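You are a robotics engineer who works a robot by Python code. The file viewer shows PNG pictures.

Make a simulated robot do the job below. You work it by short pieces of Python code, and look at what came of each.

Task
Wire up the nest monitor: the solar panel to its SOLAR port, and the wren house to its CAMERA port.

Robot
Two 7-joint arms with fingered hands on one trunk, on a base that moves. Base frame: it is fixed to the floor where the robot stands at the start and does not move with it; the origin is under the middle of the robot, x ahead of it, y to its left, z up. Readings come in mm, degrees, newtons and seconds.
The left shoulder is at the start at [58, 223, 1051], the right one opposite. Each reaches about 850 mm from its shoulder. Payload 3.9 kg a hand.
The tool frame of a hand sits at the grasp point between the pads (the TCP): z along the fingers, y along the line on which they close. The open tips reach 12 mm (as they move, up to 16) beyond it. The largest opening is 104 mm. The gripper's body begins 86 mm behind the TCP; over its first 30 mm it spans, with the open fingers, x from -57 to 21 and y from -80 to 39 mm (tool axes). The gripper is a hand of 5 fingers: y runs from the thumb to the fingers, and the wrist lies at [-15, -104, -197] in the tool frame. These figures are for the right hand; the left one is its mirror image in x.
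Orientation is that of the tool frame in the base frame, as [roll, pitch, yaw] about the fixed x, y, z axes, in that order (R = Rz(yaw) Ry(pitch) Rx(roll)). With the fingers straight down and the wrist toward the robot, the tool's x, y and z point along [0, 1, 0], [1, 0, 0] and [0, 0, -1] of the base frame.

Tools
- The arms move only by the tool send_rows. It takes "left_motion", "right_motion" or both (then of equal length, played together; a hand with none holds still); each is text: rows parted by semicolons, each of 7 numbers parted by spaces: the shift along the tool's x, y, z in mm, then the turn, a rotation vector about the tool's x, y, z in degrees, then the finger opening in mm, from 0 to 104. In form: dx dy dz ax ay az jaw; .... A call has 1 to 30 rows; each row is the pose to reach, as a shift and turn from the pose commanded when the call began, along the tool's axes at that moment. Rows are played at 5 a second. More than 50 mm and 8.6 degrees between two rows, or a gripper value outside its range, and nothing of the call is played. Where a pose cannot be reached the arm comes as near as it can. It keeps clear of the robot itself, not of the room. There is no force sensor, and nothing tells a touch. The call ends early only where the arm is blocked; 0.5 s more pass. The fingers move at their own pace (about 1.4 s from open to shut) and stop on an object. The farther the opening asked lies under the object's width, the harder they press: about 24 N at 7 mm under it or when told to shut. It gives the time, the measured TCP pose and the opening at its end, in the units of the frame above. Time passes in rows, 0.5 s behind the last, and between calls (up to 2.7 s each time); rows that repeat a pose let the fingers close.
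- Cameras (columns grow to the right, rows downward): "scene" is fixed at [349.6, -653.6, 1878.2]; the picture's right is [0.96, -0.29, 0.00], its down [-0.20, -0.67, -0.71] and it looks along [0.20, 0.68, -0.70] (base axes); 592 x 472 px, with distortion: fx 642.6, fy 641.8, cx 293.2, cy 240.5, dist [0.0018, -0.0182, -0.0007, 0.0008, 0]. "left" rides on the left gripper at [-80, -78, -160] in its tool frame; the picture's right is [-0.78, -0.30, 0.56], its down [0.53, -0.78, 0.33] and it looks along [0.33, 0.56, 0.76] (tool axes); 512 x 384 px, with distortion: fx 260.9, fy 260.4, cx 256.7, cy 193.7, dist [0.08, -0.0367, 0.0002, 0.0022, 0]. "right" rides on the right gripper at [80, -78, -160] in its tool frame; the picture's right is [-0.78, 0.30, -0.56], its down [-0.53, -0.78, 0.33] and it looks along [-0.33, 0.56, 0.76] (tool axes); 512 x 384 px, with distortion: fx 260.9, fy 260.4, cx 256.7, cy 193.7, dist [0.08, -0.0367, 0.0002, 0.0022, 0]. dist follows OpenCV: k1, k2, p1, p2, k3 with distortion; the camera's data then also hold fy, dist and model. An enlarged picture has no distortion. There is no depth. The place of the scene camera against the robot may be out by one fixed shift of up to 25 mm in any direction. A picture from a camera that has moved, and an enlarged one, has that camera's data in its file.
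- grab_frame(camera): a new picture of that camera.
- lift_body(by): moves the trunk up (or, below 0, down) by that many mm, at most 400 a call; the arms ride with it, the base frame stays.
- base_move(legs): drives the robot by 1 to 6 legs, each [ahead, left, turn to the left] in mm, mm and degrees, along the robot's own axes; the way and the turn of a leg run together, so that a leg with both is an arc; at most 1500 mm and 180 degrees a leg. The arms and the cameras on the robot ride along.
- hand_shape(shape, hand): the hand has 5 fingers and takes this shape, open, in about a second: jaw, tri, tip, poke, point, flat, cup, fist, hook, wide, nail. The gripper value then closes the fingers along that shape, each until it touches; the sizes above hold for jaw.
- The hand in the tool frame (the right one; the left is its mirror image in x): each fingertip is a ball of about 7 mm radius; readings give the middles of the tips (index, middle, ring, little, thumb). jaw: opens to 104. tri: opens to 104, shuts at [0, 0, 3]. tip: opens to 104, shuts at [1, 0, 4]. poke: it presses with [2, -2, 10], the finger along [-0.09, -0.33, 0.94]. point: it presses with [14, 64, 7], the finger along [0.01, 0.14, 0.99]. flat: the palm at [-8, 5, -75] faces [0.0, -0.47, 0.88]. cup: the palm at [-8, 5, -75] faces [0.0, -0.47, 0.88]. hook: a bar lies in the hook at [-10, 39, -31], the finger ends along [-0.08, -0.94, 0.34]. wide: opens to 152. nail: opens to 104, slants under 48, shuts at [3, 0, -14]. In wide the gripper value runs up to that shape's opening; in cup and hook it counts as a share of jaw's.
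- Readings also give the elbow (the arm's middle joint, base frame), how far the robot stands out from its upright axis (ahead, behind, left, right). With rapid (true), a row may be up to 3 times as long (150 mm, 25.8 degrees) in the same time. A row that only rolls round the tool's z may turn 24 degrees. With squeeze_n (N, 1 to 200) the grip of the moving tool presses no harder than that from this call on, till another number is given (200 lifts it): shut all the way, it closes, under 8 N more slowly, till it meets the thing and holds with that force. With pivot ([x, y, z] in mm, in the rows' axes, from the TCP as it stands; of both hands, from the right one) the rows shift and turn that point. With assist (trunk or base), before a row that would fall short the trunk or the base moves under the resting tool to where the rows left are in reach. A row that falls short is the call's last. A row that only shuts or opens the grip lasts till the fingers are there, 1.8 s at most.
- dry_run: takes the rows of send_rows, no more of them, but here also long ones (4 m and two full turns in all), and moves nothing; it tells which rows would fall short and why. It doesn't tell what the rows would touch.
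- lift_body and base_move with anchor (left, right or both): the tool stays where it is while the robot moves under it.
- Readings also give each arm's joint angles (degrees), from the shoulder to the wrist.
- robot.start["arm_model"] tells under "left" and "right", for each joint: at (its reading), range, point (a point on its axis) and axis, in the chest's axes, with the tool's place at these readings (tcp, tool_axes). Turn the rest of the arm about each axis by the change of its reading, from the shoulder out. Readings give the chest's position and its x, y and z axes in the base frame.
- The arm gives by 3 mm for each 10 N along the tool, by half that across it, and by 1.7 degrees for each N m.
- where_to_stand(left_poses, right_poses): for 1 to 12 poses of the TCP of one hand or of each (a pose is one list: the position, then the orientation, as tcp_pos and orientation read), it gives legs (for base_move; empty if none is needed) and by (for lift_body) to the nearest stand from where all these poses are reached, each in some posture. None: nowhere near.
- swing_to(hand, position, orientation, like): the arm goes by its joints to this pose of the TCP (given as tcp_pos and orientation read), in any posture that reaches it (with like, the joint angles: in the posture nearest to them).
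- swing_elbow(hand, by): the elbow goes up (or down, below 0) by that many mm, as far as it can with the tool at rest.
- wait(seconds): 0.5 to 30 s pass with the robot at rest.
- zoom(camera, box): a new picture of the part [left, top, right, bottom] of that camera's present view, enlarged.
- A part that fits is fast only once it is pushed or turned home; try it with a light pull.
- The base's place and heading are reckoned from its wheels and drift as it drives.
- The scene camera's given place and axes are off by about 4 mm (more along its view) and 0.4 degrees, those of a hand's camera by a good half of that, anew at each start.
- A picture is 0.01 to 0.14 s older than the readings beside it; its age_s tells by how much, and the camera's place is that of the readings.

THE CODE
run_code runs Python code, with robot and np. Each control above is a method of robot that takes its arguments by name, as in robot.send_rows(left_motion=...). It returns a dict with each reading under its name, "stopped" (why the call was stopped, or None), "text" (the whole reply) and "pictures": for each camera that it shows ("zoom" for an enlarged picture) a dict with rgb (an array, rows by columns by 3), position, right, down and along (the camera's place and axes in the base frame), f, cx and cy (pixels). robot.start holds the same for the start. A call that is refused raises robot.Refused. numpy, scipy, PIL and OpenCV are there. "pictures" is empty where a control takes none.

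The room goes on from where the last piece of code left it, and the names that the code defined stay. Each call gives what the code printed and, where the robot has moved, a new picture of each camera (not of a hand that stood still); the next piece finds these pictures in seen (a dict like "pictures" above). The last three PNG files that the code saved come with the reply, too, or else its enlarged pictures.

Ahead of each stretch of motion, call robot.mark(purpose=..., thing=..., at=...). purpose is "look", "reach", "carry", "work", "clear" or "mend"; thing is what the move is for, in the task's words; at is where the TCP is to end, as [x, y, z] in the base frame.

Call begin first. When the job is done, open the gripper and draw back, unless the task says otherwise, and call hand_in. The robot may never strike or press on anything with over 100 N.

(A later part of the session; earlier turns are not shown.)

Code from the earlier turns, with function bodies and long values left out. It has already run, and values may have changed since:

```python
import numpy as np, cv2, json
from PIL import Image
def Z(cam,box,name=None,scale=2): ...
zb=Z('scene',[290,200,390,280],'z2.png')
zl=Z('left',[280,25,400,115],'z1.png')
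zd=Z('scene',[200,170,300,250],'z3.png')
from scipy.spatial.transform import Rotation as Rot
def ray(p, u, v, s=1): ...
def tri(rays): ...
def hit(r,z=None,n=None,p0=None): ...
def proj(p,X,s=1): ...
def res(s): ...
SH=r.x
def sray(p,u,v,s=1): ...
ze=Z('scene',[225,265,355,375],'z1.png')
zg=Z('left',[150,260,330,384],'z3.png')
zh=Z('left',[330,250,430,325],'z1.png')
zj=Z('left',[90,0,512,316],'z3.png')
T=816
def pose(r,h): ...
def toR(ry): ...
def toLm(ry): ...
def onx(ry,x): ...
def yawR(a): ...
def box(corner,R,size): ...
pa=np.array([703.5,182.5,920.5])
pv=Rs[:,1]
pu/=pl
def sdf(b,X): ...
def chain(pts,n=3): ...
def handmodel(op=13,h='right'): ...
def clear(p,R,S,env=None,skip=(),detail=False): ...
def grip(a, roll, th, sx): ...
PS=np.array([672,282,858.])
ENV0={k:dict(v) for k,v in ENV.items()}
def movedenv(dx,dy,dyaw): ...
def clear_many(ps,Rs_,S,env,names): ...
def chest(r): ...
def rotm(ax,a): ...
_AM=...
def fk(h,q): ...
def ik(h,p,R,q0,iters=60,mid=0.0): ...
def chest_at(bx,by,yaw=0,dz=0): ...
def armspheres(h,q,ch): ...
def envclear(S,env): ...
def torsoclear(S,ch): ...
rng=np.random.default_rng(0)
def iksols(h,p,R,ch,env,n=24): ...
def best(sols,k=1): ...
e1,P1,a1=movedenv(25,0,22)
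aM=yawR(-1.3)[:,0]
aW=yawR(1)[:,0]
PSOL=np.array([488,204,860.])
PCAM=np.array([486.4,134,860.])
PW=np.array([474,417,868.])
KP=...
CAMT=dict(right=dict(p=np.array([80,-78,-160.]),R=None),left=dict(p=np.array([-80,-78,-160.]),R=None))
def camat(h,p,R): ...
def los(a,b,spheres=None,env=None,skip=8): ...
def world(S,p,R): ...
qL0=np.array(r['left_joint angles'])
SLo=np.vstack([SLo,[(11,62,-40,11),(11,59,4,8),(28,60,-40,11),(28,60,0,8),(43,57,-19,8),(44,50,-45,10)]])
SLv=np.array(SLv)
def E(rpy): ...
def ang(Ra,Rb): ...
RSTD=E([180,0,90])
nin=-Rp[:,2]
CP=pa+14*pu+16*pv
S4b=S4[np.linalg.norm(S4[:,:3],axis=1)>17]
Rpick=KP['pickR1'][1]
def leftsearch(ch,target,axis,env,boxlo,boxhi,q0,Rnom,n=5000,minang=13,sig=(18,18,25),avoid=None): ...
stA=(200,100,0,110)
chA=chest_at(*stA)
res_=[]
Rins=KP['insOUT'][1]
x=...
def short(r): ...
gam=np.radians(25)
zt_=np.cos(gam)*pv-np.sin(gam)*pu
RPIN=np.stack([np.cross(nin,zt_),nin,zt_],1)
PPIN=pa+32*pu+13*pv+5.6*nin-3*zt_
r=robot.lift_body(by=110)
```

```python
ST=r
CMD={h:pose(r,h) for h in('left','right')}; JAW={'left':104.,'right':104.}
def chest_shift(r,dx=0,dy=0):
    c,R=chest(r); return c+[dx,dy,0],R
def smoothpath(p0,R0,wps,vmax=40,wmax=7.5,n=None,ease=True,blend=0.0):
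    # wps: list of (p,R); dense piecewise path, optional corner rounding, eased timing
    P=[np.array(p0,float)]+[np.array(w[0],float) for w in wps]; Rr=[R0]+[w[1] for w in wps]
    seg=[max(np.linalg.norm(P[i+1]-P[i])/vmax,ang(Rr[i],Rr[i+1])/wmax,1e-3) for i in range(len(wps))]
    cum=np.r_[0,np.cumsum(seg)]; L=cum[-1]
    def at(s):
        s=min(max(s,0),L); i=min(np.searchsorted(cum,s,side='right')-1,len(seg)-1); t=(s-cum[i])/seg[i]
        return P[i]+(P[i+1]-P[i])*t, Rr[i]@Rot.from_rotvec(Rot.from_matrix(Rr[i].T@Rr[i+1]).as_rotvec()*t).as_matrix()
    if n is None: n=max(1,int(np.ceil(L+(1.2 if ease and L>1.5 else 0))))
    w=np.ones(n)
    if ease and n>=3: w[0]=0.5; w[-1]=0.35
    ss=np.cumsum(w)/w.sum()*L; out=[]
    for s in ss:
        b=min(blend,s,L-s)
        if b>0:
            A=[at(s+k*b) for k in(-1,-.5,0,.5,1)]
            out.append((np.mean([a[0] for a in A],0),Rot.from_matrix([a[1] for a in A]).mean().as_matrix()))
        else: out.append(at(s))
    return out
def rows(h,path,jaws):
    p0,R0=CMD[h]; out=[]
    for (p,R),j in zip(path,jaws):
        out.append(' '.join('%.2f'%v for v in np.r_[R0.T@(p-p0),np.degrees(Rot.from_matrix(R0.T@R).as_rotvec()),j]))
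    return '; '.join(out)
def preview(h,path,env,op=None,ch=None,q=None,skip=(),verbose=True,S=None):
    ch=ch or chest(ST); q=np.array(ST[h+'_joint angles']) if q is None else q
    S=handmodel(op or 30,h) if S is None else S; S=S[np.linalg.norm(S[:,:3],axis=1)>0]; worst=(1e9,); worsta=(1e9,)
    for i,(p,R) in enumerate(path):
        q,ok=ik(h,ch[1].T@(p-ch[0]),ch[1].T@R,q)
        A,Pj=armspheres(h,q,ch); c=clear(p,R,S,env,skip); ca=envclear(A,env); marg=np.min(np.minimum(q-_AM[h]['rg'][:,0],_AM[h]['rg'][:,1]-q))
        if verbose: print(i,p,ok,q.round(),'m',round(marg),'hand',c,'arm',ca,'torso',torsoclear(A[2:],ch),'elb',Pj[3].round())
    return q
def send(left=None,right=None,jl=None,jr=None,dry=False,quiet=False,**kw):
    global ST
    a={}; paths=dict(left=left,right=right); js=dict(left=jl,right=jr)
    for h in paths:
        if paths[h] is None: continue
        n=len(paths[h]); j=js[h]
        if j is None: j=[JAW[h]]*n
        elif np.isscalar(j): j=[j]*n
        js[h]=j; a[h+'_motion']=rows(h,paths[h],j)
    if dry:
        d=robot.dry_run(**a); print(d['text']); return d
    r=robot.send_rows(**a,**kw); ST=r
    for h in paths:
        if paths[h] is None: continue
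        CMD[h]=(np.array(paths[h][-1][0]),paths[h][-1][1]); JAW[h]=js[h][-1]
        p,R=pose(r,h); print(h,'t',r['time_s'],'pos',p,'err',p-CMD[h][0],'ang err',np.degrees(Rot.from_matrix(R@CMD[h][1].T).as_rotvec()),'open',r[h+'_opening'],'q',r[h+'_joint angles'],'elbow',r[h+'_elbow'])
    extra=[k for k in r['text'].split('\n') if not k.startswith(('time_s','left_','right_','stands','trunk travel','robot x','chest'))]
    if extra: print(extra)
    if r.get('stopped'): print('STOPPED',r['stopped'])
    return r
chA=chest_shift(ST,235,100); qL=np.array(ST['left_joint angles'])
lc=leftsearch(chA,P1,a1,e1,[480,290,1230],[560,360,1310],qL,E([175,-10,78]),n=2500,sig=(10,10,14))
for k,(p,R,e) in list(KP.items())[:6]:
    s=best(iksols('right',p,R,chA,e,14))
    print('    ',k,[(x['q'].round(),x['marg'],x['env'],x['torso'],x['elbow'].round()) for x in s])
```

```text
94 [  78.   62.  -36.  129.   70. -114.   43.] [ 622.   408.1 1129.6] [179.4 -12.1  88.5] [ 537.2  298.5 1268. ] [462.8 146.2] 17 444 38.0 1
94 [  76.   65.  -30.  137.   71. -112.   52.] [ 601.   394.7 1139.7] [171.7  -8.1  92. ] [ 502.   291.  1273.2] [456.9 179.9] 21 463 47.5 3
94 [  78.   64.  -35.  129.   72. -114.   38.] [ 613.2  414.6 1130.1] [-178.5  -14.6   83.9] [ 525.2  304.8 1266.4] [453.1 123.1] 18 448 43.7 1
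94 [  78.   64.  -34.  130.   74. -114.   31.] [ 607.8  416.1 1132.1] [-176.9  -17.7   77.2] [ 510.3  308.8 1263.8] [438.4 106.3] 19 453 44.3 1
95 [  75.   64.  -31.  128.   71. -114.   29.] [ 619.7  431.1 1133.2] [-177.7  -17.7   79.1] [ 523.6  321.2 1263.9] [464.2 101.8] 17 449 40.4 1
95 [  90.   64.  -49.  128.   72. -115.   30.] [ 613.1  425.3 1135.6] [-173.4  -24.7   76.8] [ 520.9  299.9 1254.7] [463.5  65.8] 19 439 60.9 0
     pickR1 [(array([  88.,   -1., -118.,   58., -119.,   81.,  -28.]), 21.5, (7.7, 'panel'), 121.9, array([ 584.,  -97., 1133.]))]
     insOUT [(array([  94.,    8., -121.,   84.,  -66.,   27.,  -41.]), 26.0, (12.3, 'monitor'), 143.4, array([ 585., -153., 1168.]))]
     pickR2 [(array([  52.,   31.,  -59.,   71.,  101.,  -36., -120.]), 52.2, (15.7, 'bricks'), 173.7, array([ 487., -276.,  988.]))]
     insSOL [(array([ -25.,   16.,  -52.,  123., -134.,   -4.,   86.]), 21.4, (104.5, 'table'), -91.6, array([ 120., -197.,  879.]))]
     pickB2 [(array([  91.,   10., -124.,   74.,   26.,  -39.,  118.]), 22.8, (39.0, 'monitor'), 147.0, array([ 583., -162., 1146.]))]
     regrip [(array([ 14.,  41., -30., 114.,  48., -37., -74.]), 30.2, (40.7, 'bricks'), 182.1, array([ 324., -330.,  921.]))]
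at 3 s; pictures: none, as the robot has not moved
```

```python
lc=leftsearch(chA,P1,a1,e1,[490,290,1230],[570,360,1310],qL,E([166,-6,72]),n=2500,sig=(8,8,12))
pLA,RLA=lc[0][2],lc[0][3]
D=np.array([235,100,0.])
PRE=PPIN-70*RPIN[:,2]+[0,0,30]
pathL=smoothpath(*CMD['left'],[(pLA-D,RLA)],n=11)
pathR=smoothpath(*CMD['right'],[(np.array([720,-20,1110.])-D,RPIN)],n=11)
q=preview('left',pathL,ENV0,S=SLo); q2=preview('right',pathR,ENV0)
for t in (0,.5,1):
    ch=chest_shift(ST,*(D[:2]*t)); print(t,envclear(armspheres('left',q,ch)[0],ENV0),clear(pLA-D+D*t,RLA,SLo,ENV0),envclear(armspheres('right',q2,ch)[0],ENV0),clear(pathR[-1][0]+D*t,RPIN,handmodel(36),ENV0))
d=send(left=pathL,right=pathR,dry=True)
```

```text
96 [  73.   63.  -29.  131.   69. -113.   51.] [ 621.8  404.4 1132.1] [175.9  -4.6  95.4] [ 539.5  304.  1278.8] [459.6 185.7] 16 454 35.2 2
97 [  83.   61.  -45.  121.   80. -115.   26.] [ 613.2  413.4 1112.2] [-163.3  -14.5   69.1] [ 540.8  310.8 1262.6] [381.4  81.5] 16 439 42.0 0
99 [  75.   63.  -23.  133.   74. -113.   40.] [ 606.2  399.7 1164.3] [172.2  -9.7  83.8] [ 494.5  307.2 1296. ] [451.  177.9] 19 488 39.2 2
100 [  62.   67.  -13.  132.   75. -110.   42.] [ 599.6  423.6 1142.6] [174.6  -4.1  88.7] [ 502.8  334.7 1287.9] [449.1 169.3] 17 481 49.9 5
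101 [  81.   66.  -36.  134.   77. -113.   56.] [ 593.2  397.5 1136.5] [177.8  -5.7  95.1] [ 515.7  294.8 1284.2] [440.3 165. ] 19 467 58.1 2
101 [  64.   67.  -19.  125.   74. -113.   24.] [ 609.6  462.9 1127.8] [-175.8  -13.8   79.6] [ 521.2  359.8 1269. ] [463.2  84.4] 14 461 51.4 2
0 [ 517.5  217.1 1141.4] True [  77.   33.  -33.  102.   49. -115.   38.] m 0 hand (113.4, 'monitor', [11.0, 59.0, 4.0]) arm (88.7, 'roof') torso 200.8 elb [ 299.  392. 1109.]
1 [ 503.5  226.4 1140.4] True [  77.   36.  -34.  106.   52. -115.   40.] m 0 hand (112.9, 'monitor', [11.0, 59.0, 4.0]) arm (98.5, 'roof') torso 208.2 elb [ 289.  407. 1111.]
2 [ 489.5  235.8 1139.4] True [  77.   39.  -34.  109.   54. -115.   42.] m 0 hand (106.8, 'wren', [43.0, 57.0, -19.0]) arm (109.1, 'roof') torso 215.3 elb [ 278.  422. 1113.]
3 [ 475.6  245.1 1138.4] True [  77.   43.  -34.  113.   57. -115.   44.] m 0 hand (99.2, 'wren', [43.0, 57.0, -19.0]) arm (120.2, 'roof') torso 222.1 elb [ 267.  436. 1116.]
4 [ 461.6  254.5 1137.4] True [  76.   46.  -34.  116.   59. -115.   46.] m 0 hand (90.5, 'wren', [28.0, 60.0, 0.0]) arm (131.5, 'roof') torso 212.7 elb [ 256.  449. 1118.]
5 [ 447.6  263.8 1136.4] True [  76.   49.  -34.  119.   61. -115.   47.] m 0 hand (82.0, 'wren', [28.0, 60.0, 0.0]) arm (143.4, 'roof') torso 202.6 elb [ 243.  461. 1120.]
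6 [ 433.6  273.1 1135.4] True [  75.   52.  -33.  122.   62. -115.   48.] m 0 hand (73.8, 'wren', [28.0, 60.0, 0.0]) arm (155.2, 'roof') torso 193.3 elb [ 231.  473. 1121.]
7 [ 419.6  282.5 1134.5] True [  74.   55.  -32.  125.   64. -115.   49.] m 0 hand (66.2, 'wren', [28.0, 60.0, 0.0]) arm (167.9, 'roof') torso 184.8 elb [ 217.  483. 1122.]
8 [ 405.7  291.8 1133.5] True [  73.   57.  -30.  127.   66. -115.   50.] m 0 hand (60.4, 'wren', [28.0, 60.0, 0.0]) arm (180.5, 'roof') torso 177.3 elb [ 204.  493. 1122.]
9 [ 391.7  301.2 1132.5] True [  72.   60.  -28.  130.   68. -115.   51.] m 0 hand (58.7, 'wren', [28.0, 60.0, 0.0]) arm (194.4, 'roof') torso 170.7 elb [ 189.  503. 1123.]
10 [ 386.8  304.4 1132.1] True [  71.   61.  -27.  131.   68. -115.   51.] m 0 hand (59.1, 'wren', [28.0, 60.0, 0.0]) arm (199.6, 'roof') torso 168.6 elb [ 183.  506. 1124.]
0 [ 452.3 -221.9 1144.2] True [  91.   51.  -52.  114. -106.  104. -124.] m 11 hand (273.4, 'monitor', [1.0, 22.0, 3.0]) arm (374.2, 'teal') torso 213.5 elb [ 241. -469. 1174.]
1 [ 455.8 -211.  1140.5] True [  89.   51.  -51.  111. -103.  102. -121.] m 13 hand (261.5, 'monitor', [1.0, 22.0, 3.0]) arm (367.3, 'teal') torso 229.9 elb [ 244. -466. 1167.]
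2 [ 459.3 -200.1 1136.9] True [  87.   50.  -50.  108.  -99.  100. -119.] m 15 hand (249.4, 'monitor', [1.0, 22.0, 3.0]) arm (360.1, 'teal') torso 236.3 elb [ 246. -464. 1160.]
3 [ 462.8 -189.2 1133.2] True [  85.   49.  -48.  106.  -96.   98. -116.] m 17 hand (237.3, 'monitor', [1.0, 22.0, 3.0]) arm (352.5, 'teal') torso 235.3 elb [ 247. -463. 1152.]
4 [ 466.3 -178.3 1129.6] True [  83.   49.  -47.  103.  -93.   96. -114.] m 19 hand (225.0, 'monitor', [1.0, 22.0, 3.0]) arm (344.6, 'teal') torso 234.4 elb [ 248. -461. 1143.]
5 [ 469.8 -167.4 1125.9] True [  80.   49.  -46.  101.  -90.   93. -111.] m 22 hand (212.7, 'monitor', [1.0, 22.0, 3.0]) arm (336.4, 'teal') torso 233.5 elb [ 249. -460. 1132.]
6 [ 473.3 -156.5 1122.2] True [  77.   48.  -44.  100.  -87.   90. -109.] m 25 hand (200.3, 'monitor', [1.0, 22.0, 3.0]) arm (328.0, 'teal') torso 232.4 elb [ 248. -458. 1121.]
7 [ 476.8 -145.6 1118.6] True [  74.   48.  -43.   98.  -84.   87. -107.] m 28 hand (187.9, 'monitor', [1.0, 22.0, 3.0]) arm (319.4, 'teal') torso 231.0 elb [ 247. -456. 1109.]
8 [ 480.3 -134.7 1114.9] True [  71.   47.  -42.   97.  -81.   83. -105.] m 32 hand (175.5, 'monitor', [1.0, 22.0, 3.0]) arm (310.7, 'teal') torso 229.2 elb [ 245. -454. 1097.]
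9 [ 483.8 -123.8 1111.3] True [  68.   46.  -40.   96.  -79.   80. -103.] m 35 hand (163.0, 'monitor', [1.0, 22.0, 3.0]) arm (298.6, 'teal') torso 226.9 elb [ 243. -452. 1083.]
10 [ 485. -120. 1110.] True [  67.   46.  -40.   96.  -78.   79. -102.] m 36 hand (158.6, 'monitor', [1.0, 22.0, 3.0]) arm (294.3, 'teal') torso 226.0 elb [ 242. -451. 1078.]
0 (199.6, 'roof') (59.1, 'wren', [28.0, 60.0, 0.0]) (294.3, 'teal') (157.5, 'monitor', [1.0, 24.0, 3.0])
0.5 (94.6, 'roof') (38.2, 'wren', [11.0, 59.0, 4.0]) (227.6, 'teal') (115.5, 'monitor', [1.0, 24.0, 3.0])
1 (28.3, 'roof') (31.9, 'wren', [-0.0, -59.0, 2.0]) (192.3, 'bricks') (144.5, 'monitor', [0.0, -25.0, 3.0])
every row is in reach
left fingertips at the last pose, as now bent (base frame): [[444.0, 305.0, 1135.0], [444.0, 322.0, 1135.0], [443.0, 339.0, 1140.0], [437.0, 352.0, 1160.0], [327.0, 301.0, 1127.0]]
right fingertips at the last pose, as now bent (base frame): [[530.0, -112.0, 1077.0], [492.0, -165.0, 1123.0], [485.0, -180.0, 1116.0], [481.0, -191.0, 1111.0], [435.0, -123.0, 1147.0]]
at 3 s; pictures: scene
```

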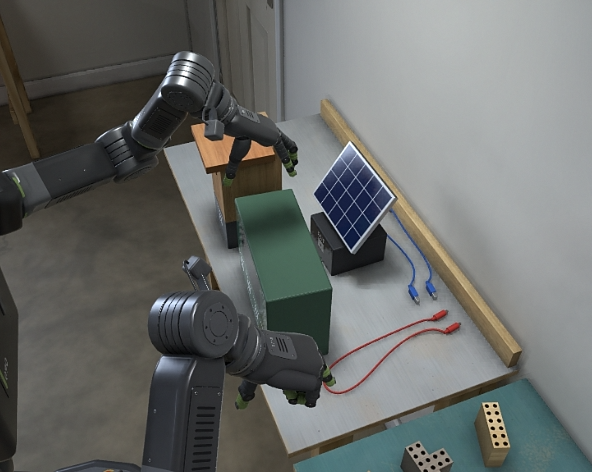

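```python
r=send(left=pathL,right=pathR,jr=list(np.linspace(95,38,11)))
print(r['chest position'])
LF=robot.grab_frame(camera='left')['pictures']['left']
print(proj(LF,[PSOL,PCAM,PW]))
def Zat(cam,X,half=None,name=None,scale=2,ref=None,mm=None):
    ref=ref or robot.grab_frame(camera=cam)['pictures'][cam]
    if cam=='scene': ref=dict(ref); ref['position']=np.array(ref['position'])+SH
    u,v=proj(ref,X)[0]; H,W=ref['rgb'].shape[:2]
    hw=half or W/12; hh=hw*H/W
    u=min(max(u,hw),W-hw); v=min(max(v,hh),H-hh)
    z=Z(cam,[int(round(u-hw)),int(round(v-hh)),int(round(u+hw)),int(round(v+hh))],name,scale)
    if cam=='scene': z=dict(z); z['position']=np.array(z['position'])+SH
    return z
f1=Zat('left',(PSOL+PCAM)/2,50,'z1.png',ref=LF)
f2=Zat('left',PW,43,'z2.png',ref=LF)
```

```text
left t 6.3 pos [ 385.   305.8 1133.7] err [-1.8  1.4  1.6] ang err [ 0.   0.1 -0.2] open 103.5 q [84.1, 69.2, -43.3, 130.8, 73.5, -105.3, 53.8] elbow [149.8, 522.4, 1162.8]
right t 6.3 pos [ 483.1 -118.9 1112. ] err [-1.9  1.1  2. ] ang err [ 0.1 -0.3 -0.1] open 36.7 q [68.1, 47.7, -42.5, 96.4, -76.2, 76.8, -102.2] elbow [237.1, -455.7, 1087.6]
["left joints allow a turn about the tool's z of: [210.0, -130.0]", "right joints allow a turn about the tool's z of: [90.0, -60.0]"]
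[-15.5, -0.6, 1169.6]
[[416.1 191.5]
 [471.9 166.4]
 [296.9 254.4]]
at 6 s; pictures: scene, right, left, z1.png, z2.png
```

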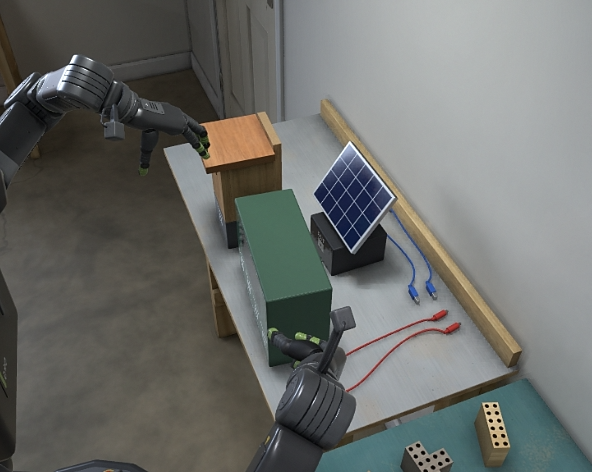

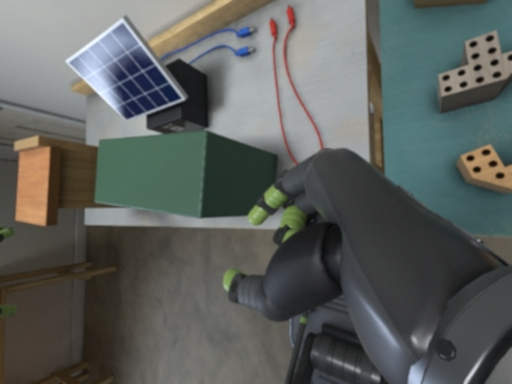

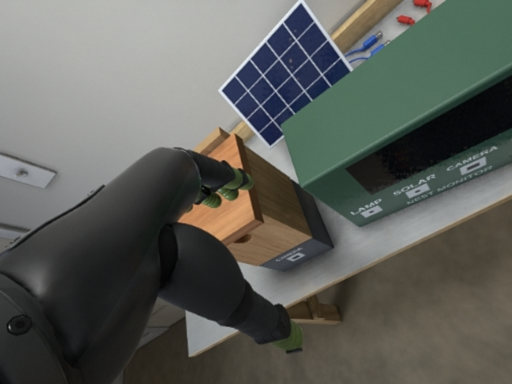

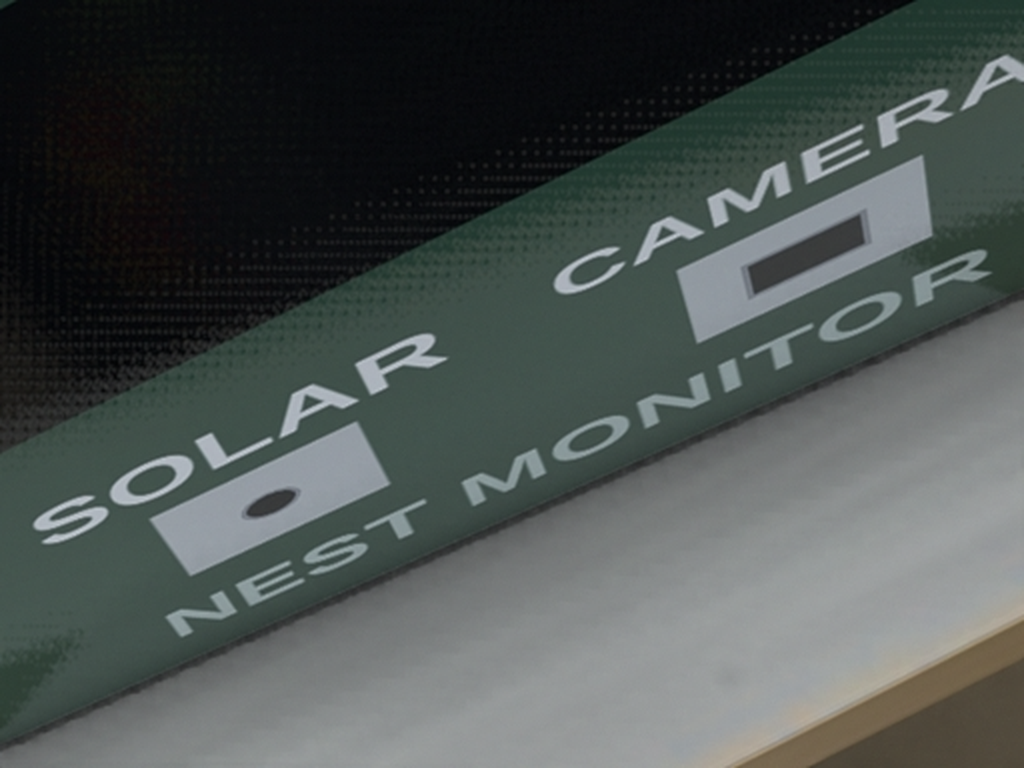

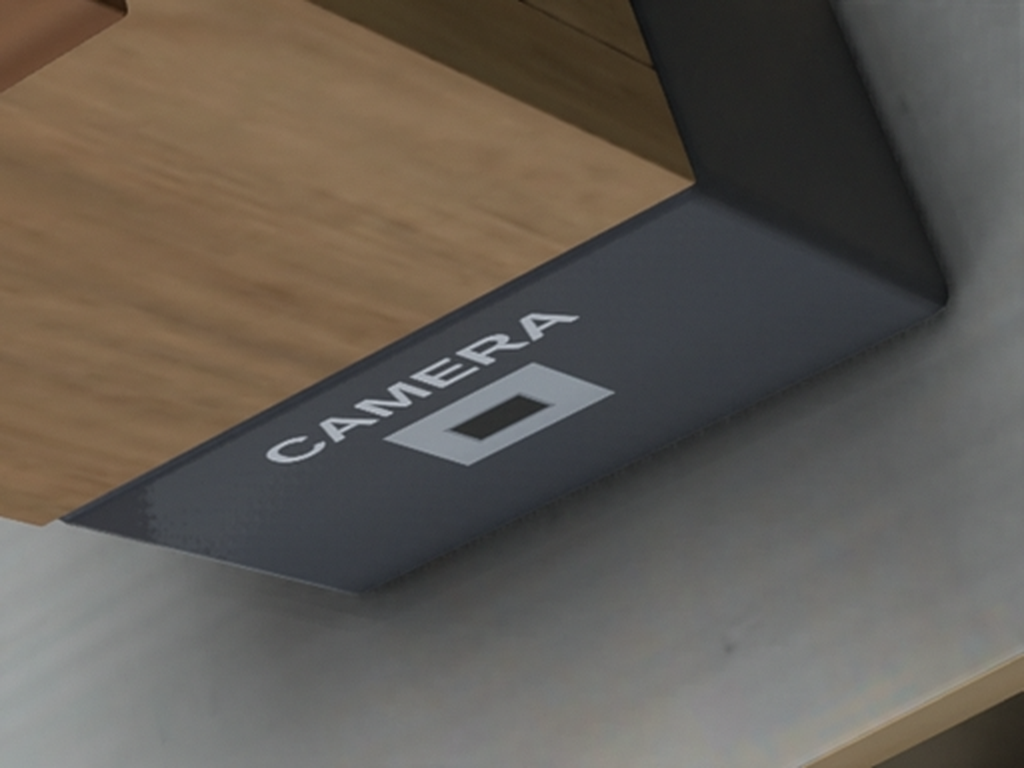

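```python
RF=robot.grab_frame(camera='right')['pictures']['right']
g1=Z('right',[110,35,240,140],'z1.png'); g2=Z('right',[215,2,311,74],'z2.png')
g3=Z('right',[230,230,430,384],'z3.png')
print('SOLAR',tri([ray(f1,272,502,2),ray(zh,342,496,2),sray(ze,237,190,2)]))
pm=np.array([484,30,816.])
for n,uv in dict(S=(272,502),Sl=(244,514),Sr=(300,490),C_tl=(741,266),C_tr=(866,208),C_br=(872,243),C_bl=(749,301),c_tl=(748,267),c_br=(865,242),bot=(0,746),bot2=(1020,296)).items(): print(n,hit(ray(f1,*uv,2),n=aM,p0=pm))
print('wren',tri([ray(f2,500,416,2),ray(zg,398,698,2),sray(zd,246,579,2)]),hit(ray(f2,947,303,2),T),hit(ray(f2,358,594,2),T))
for n,uv in dict(c=(500,416),tl=(450,429),tr=(521,392),br=(551,405),bl=(480,442)).items(): print(n,hit(ray(f2,*uv,2),n=aW,p0=np.array([475,367,0])))
```

```text
SOLAR (array([486.8, 202.7, 862.5]), [0.8, 2.5, 2.5])
S [487.9 201.9 859.3]
Sl [488.  205.8 859.6]
Sr [487.8 198.1 858.9]
C_tl [486.5 140.1 864.3]
C_tr [486.2 125.4 864.1]
C_br [486.2 125.4 853. ]
C_bl [486.5 140.2 852.7]
c_tl [486.5 139.4 863. ]
c_br [486.2 126.1 854.3]
bot [489.1 254.5 816.9]
bot2 [485.8 109.3 814.9]
wren (array([473.3, 423.4, 863.8]), [1.0, 2.8, 3.5]) [476.8 365.8 816. ] [473.3 484.2 816. ]
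c [474.  425.1 859.4]
tl [473.9 432.  863.6]
tr [474.1 417.9 864.2]
br [474.1 418.6 854.3]
bl [473.9 432.8 853.6]
at 6 s; pictures: z1.png, z2.png, z3.png
```

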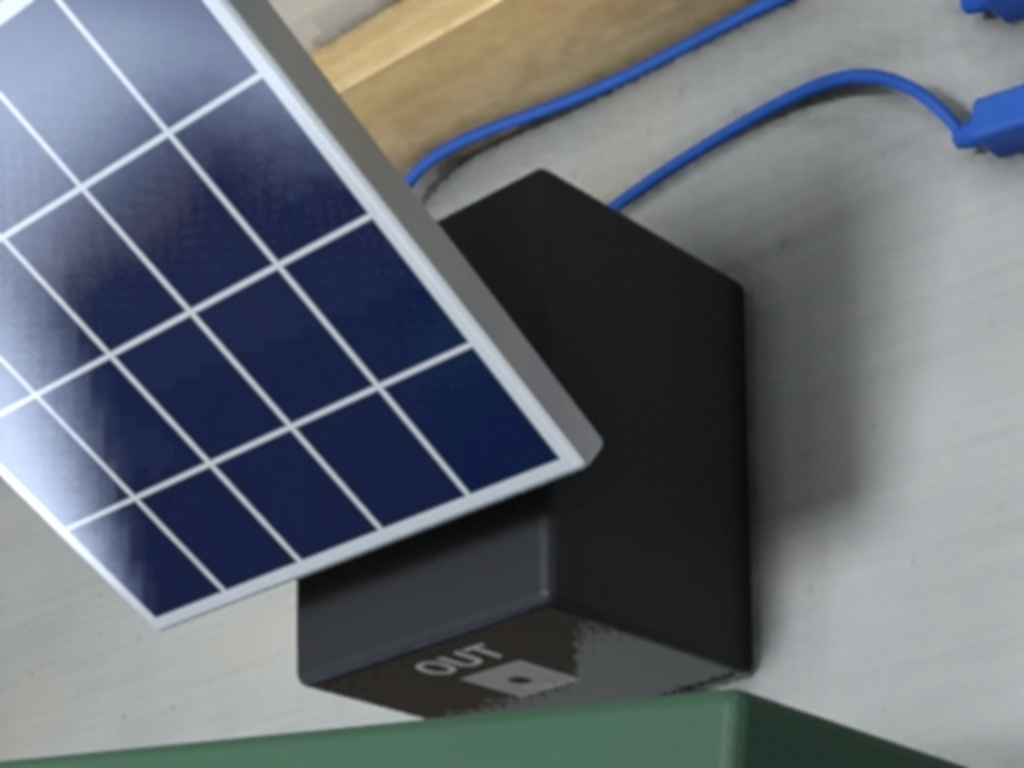

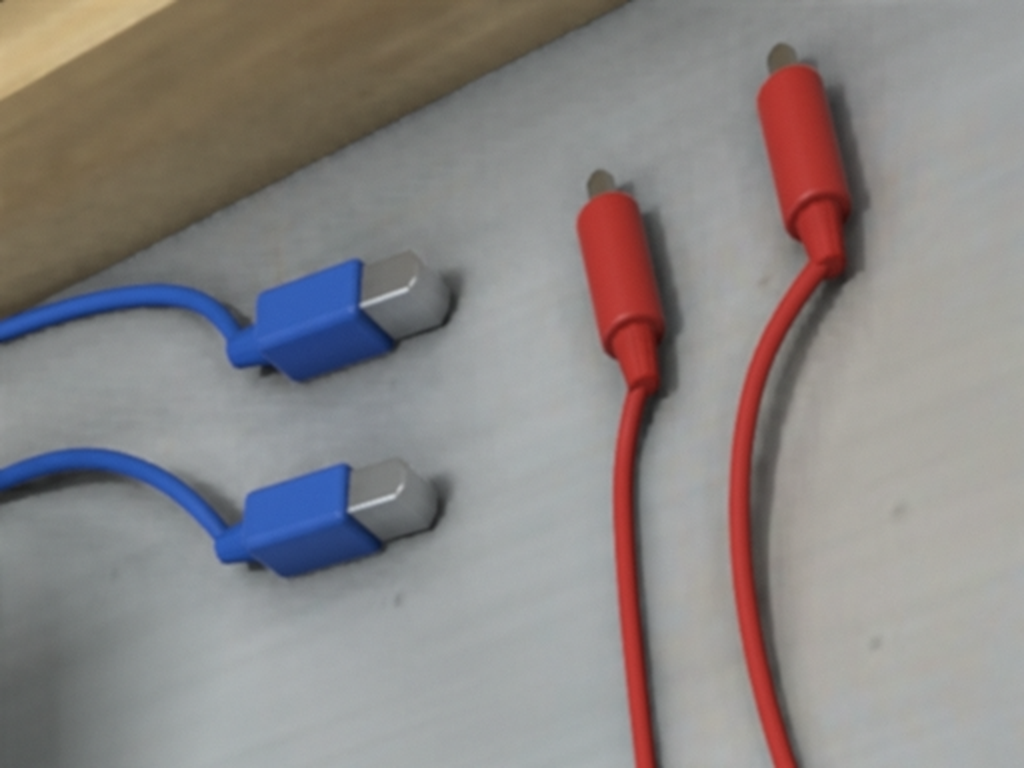

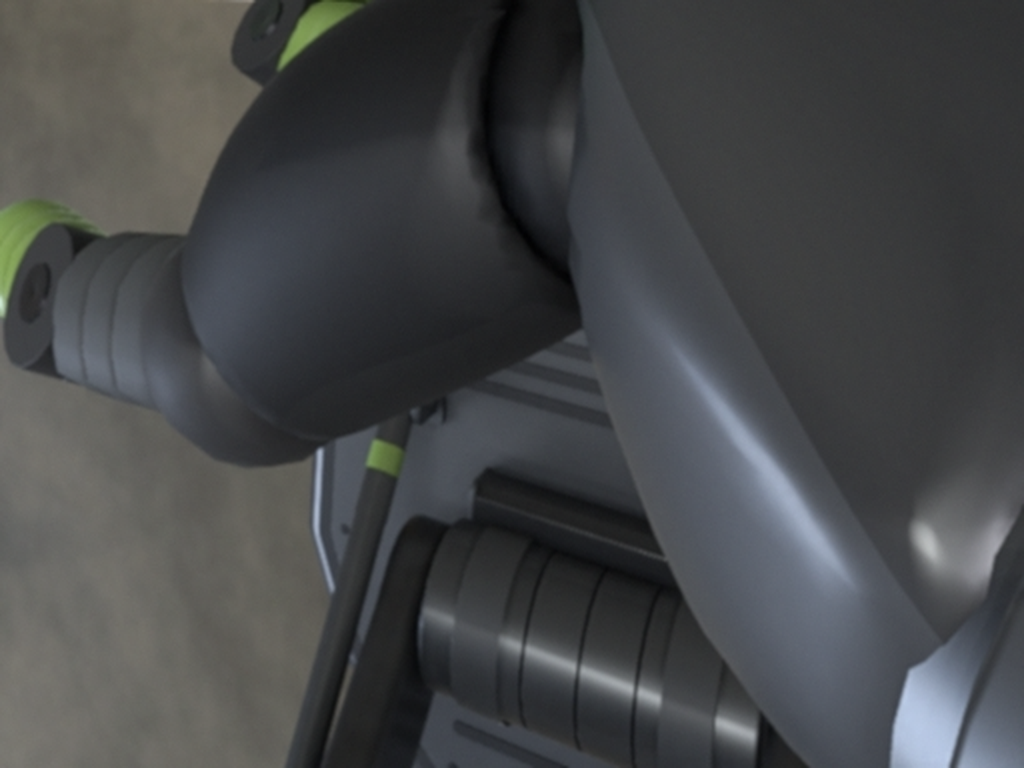

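```python
print('OUT',tri([ray(g1,521,680,2),sray(zb,361,532,2)]),'panel corner',tri([ray(g1,585,463,2),sray(zb,727,627,2),ray(zj,478,320,2)]),tri([ray(g1,603,441,2),sray(zb,768,641,2)]))
print('base corner',tri([ray(g1,752,670,2),sray(zb,493,908,2)]),'B1 boot',tri([ray(g2,222,548,2),ray(zl,200,660,2)]),'R2 boot',tri([ray(g2,830,268,2),ray(zl,732,177,2)]))
old={h:pose(ST,h) for h in CMD}; oldb=np.array(ST['robot x, y, heading'])
def basemove(legs,**kw):
    global ST
    old={h:pose(ST,h) for h in CMD}
    r=robot.base_move(legs=legs,**kw); ST=r; short(r)
    for h in CMD: CMD[h]=pose(r,h)
    return r
r=basemove([[235,100,0]])
```

```text
OUT (array([665.8, 267.7, 873.4]), [0.8, 0.8]) panel corner (array([701.9, 182. , 923.1]), [1.8, 1.6, 1.3]) (array([705.9, 172.7, 927.1]), [1.3, 1.3])
base corner (array([667.4, 194. , 847.9]), [0.7, 0.7]) B1 boot (array([824.5, 142.1, 826.4]), [0.9, 0.9]) R2 boot (array([840.9,   6.8, 825. ]), [0.6, 0.6])
time_s: 8.6
left_tcp_pos: [629.2, 410.2, 1133.3]
left_orientation: [176.1, -4.6, 95.2]
left_opening: 103.5
left_shape: jaw
left_fingertips: [[-5.4, 58.5, 2.7], [11.3, 58.9, 3.6], [28.2, 59.6, -0.5], [42.6, 57.1, -19.0], [-0.3, -58.9, 1.6]]
left_joint angles: [84.1, 69.2, -43.3, 130.8, 73.5, -105.3, 53.8]
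left_elbow: [398.2, 627.2, 1162.3]
right_tcp_pos: [727.1, -15.1, 1110.6]
right_orientation: [-119.6, -46.7, 44.2]
right_opening: 36.7
right_shape: tip
right_fingertips: [[0.4, 25.3, 4.7], [-8.8, -4.4, -48.2], [-24.6, -7.1, -56.2], [-36.3, -7.7, -61.9], [-0.1, -26.4, 2.9]]
right_joint angles: [68.2, 47.5, -42.5, 96.2, -76.2, 76.8, -102.2]
right_elbow: [485.1, -353.9, 1087.0]
robot x, y, heading: [246.6, 104.6, 0.0]
chest position: [228.7, 103.5, 1169.4]
chest axes: [[0.999, -0.0002, -0.0451], [0.0001, 1.0, -0.0006], [0.0451, 0.0006, 0.999]]
at 9 s; pictures: scene, right, left
```

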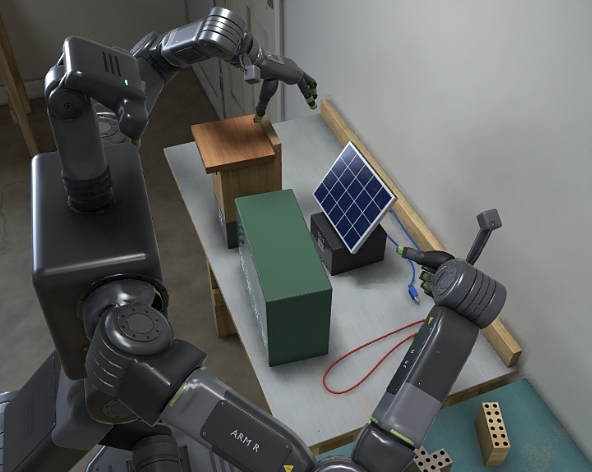

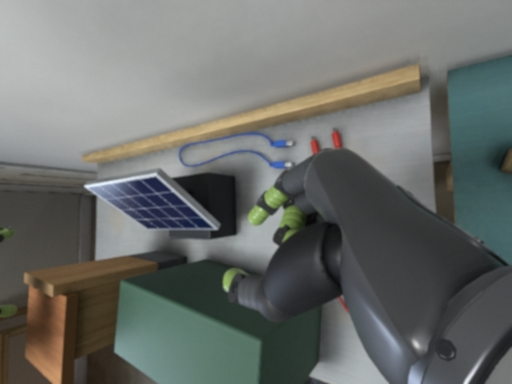

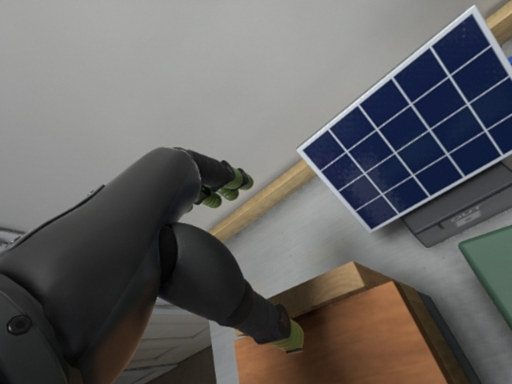

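```python
h1=Z('right',[70,110,250,245],'z1.png'); h2=Z('right',[170,95,350,230],'z2.png'); h3=Z('left',[392,150,512,255],'z3.png')
RF2=robot.grab_frame(camera='right')['pictures']['right']; LF2=robot.grab_frame(camera='left')['pictures']['left']
for nm,c in(('R',RF2),('L',LF2)):
    print(nm,c['position'],proj(c,[pa,[793.9,191.4,1041.8],[772,394.6,1040.6],PS,[602.6,24.7,1016.8]]))
```

```text
R [ 760.3 -123.1 1269.4] [[219.9 227.8]
 [159.6 168.1]
 [ 86.8 182.3]
 [203.7 235.5]
 [264.7 342.6]]
L [ 549.3  310.2 1279.1] [[   545.9    131.7]
 [   468.3      5.7]
 [   293.8    150.2]
 [   463.6    218.7]
 [-13850.6   3755.7]]
at 9 s; pictures: z1.png, z2.png, z3.png
```

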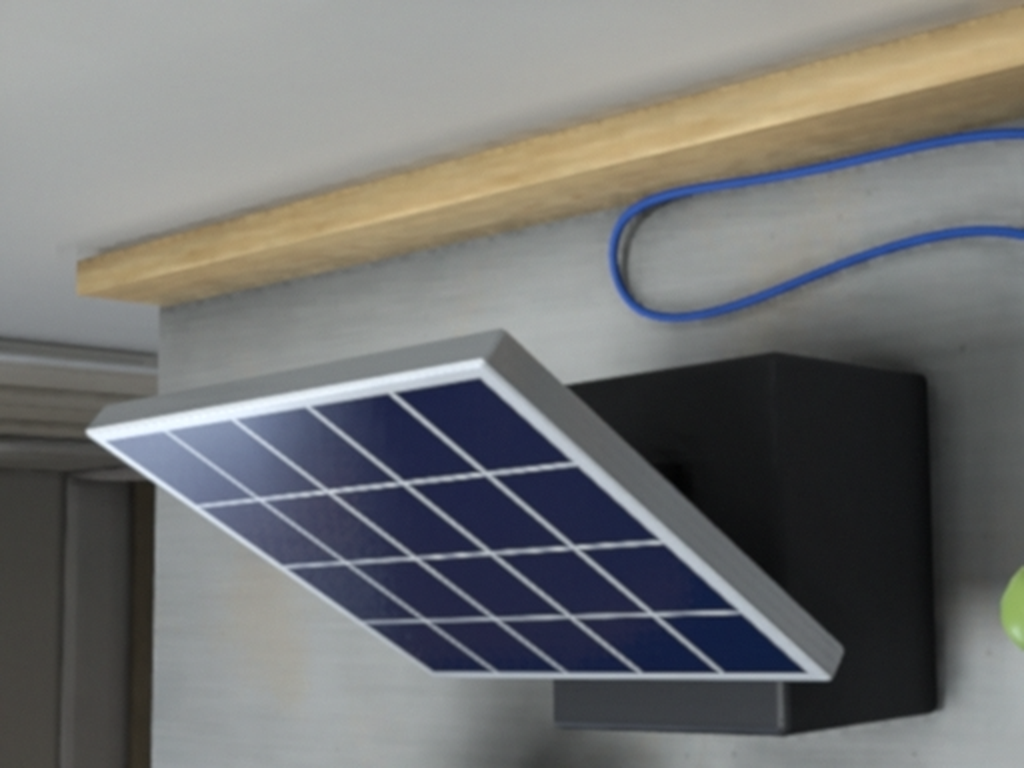

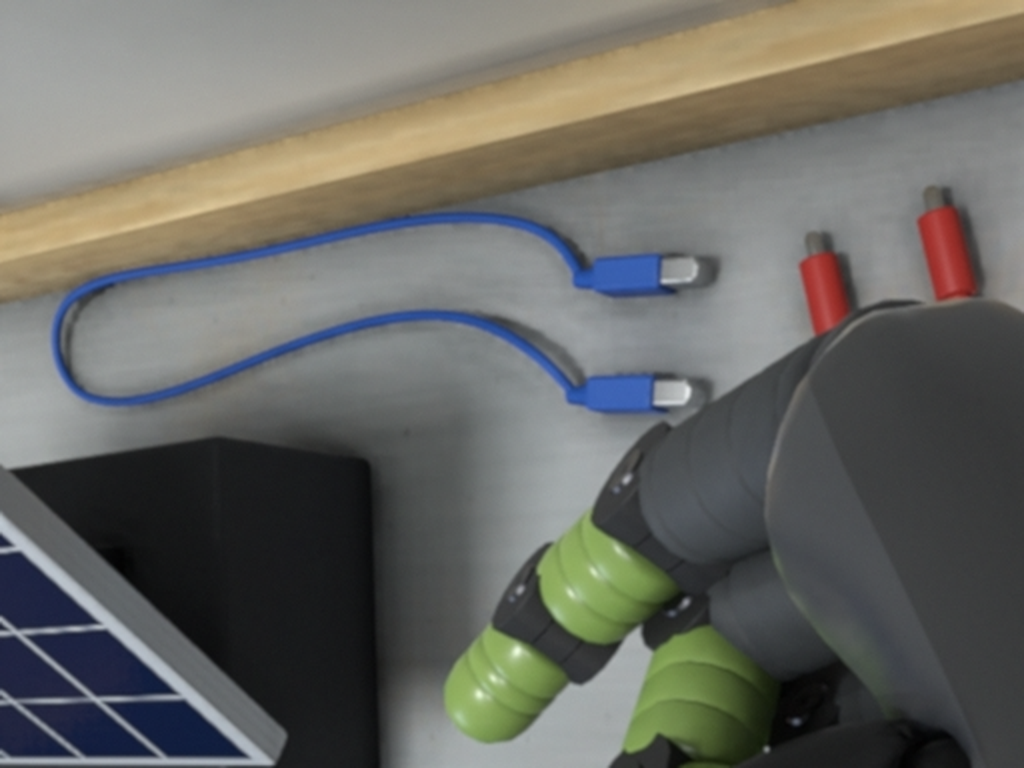

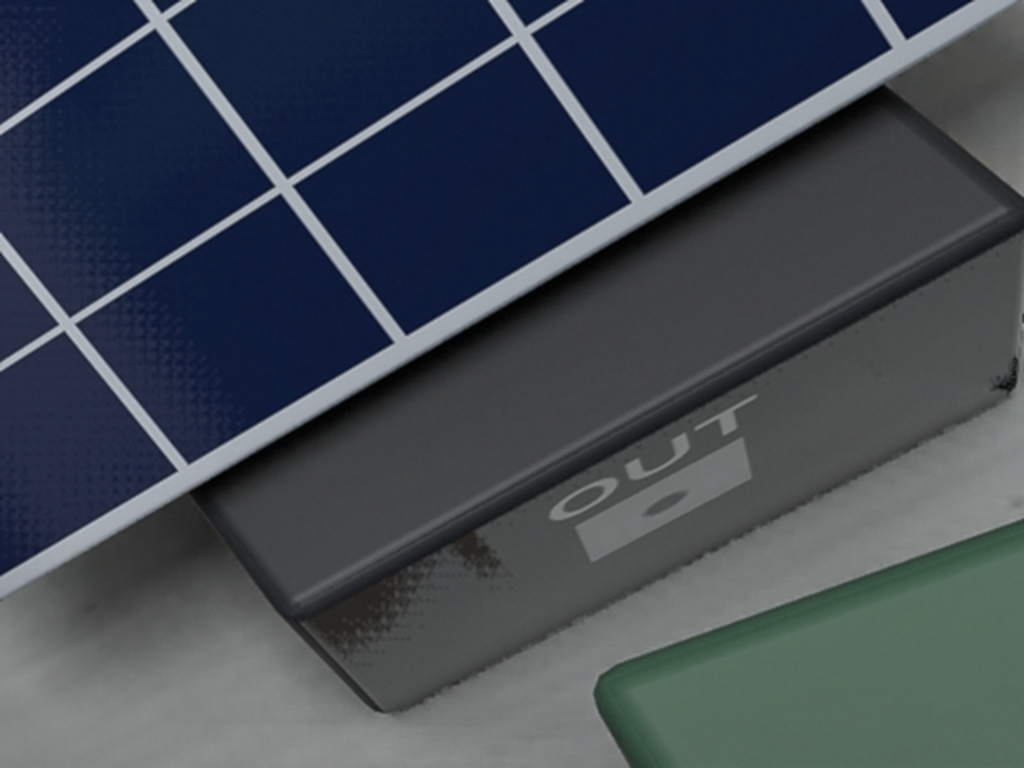

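```python
sp=Z('scene',[300,135,410,260]); lp=Z('left',[290,0,512,240])
# panel grid by homography alignment
def panel_pts(pa_,pu_,pv_,Lu=151.5,Lv=204):
    return np.array([pa_,pa_+pu_*Lu,pa_+pu_*Lu+pv_*Lv,pa_+pv_*Lv])
from scipy.ndimage import gaussian_filter, map_coordinates
def grid_detect(pic,corners3,shift=np.zeros(3),show=None):
    p=dict(pic); p['position']=np.array(p['position'])+shift
    uv=proj(p,corners3).astype(np.float32)
    g=pic['rgb'][:,:,0].astype(float)
    Lu,Lv=151.5,204; b=3.0
    U=b+(Lu-2*b)*np.arange(5)/4; V=b+(Lv-2*b)*np.arange(6)/5
    src=np.float32([[0,0],[Lu,0],[Lu,Lv],[0,Lv]])
    H=cv2.getPerspectiveTransform(src,uv)
    f=lambda H,P: cv2.perspectiveTransform(np.array(P,np.float64)[None],H)[0]
    gs=gaussian_filter(g,0.8)
    for rad in (11,5,3):
        pts={}
        for i in range(1,4):
            for j in range(1,5):
                est=[]
                for ax in(0,1):
                    vals=[]
                    for sgn in(-1,1):
                        offs=np.linspace(-rad,rad,61); al=sgn*np.linspace(12,24,9)
                        P=[(U[i]+o,V[j]+a) if ax==0 else (U[i]+a,V[j]+o) for o in offs for a in al]
                        q=f(H,P)
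                        if q.min()<0 or q[:,0].max()>g.shape[1]-1 or q[:,1].max()>g.shape[0]-1: vals=None;break
                        pr=np.median(map_coordinates(gs,[q[:,1],q[:,0]],order=1).reshape(61,9),1)
                        k=pr.argmax(); lo=np.percentile(pr,25)
                        if pr[k]-lo<25: vals=None;break
                        w=np.clip(pr-(lo+pr[k])/2,0,None); vals.append((w*offs).sum()/w.sum())
                    if vals is None or abs(vals[0]-vals[1])>rad*0.5: est=None;break
                    est.append(np.mean(vals))
                if est: pts[(i,j)]=f(H,[(U[i]+est[0],V[j]+est[1])])[0]
        if len(pts)>=5:
            A=np.array([(U[i],V[j]) for i,j in pts]);B=np.array(list(pts.values()))
            H2,_=cv2.findHomography(A,B,cv2.RANSAC,1.5)
            if H2 is not None and len({k[0] for k in pts})>1: H=H2
    return pts
PC=panel_pts(pa,pu,pv)
det={}
for nm,pic,sh in [('sp',sp,SH),('zj',zj,0),('lp',lp,np.array([-4,0,0])),('g1',g1,0),('h1',h1,0)]:
    det[nm]=grid_detect(pic,PC,np.zeros(3)+sh); print(nm,len(det[nm]))
ims=[]
for nm,pic in [('sp',sp),('zj',zj),('lp',lp),('g1',g1),('h1',h1)]:
    im=pic['rgb'].copy()
    for k,v in det[nm].items(): cv2.circle(im,tuple(int(round(x)) for x in v),3,(255,0,0),1)
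    ims.append(cv2.resize(im,(512,384)))
Image.fromarray(np.vstack([np.hstack(ims[:3]),np.hstack(ims[3:]+[ims[0]*0])])).save('z1.png')
```

```text
sp 12
zj 6
lp 12
g1 8
h1 0
at 9 s; pictures: z1.png
```

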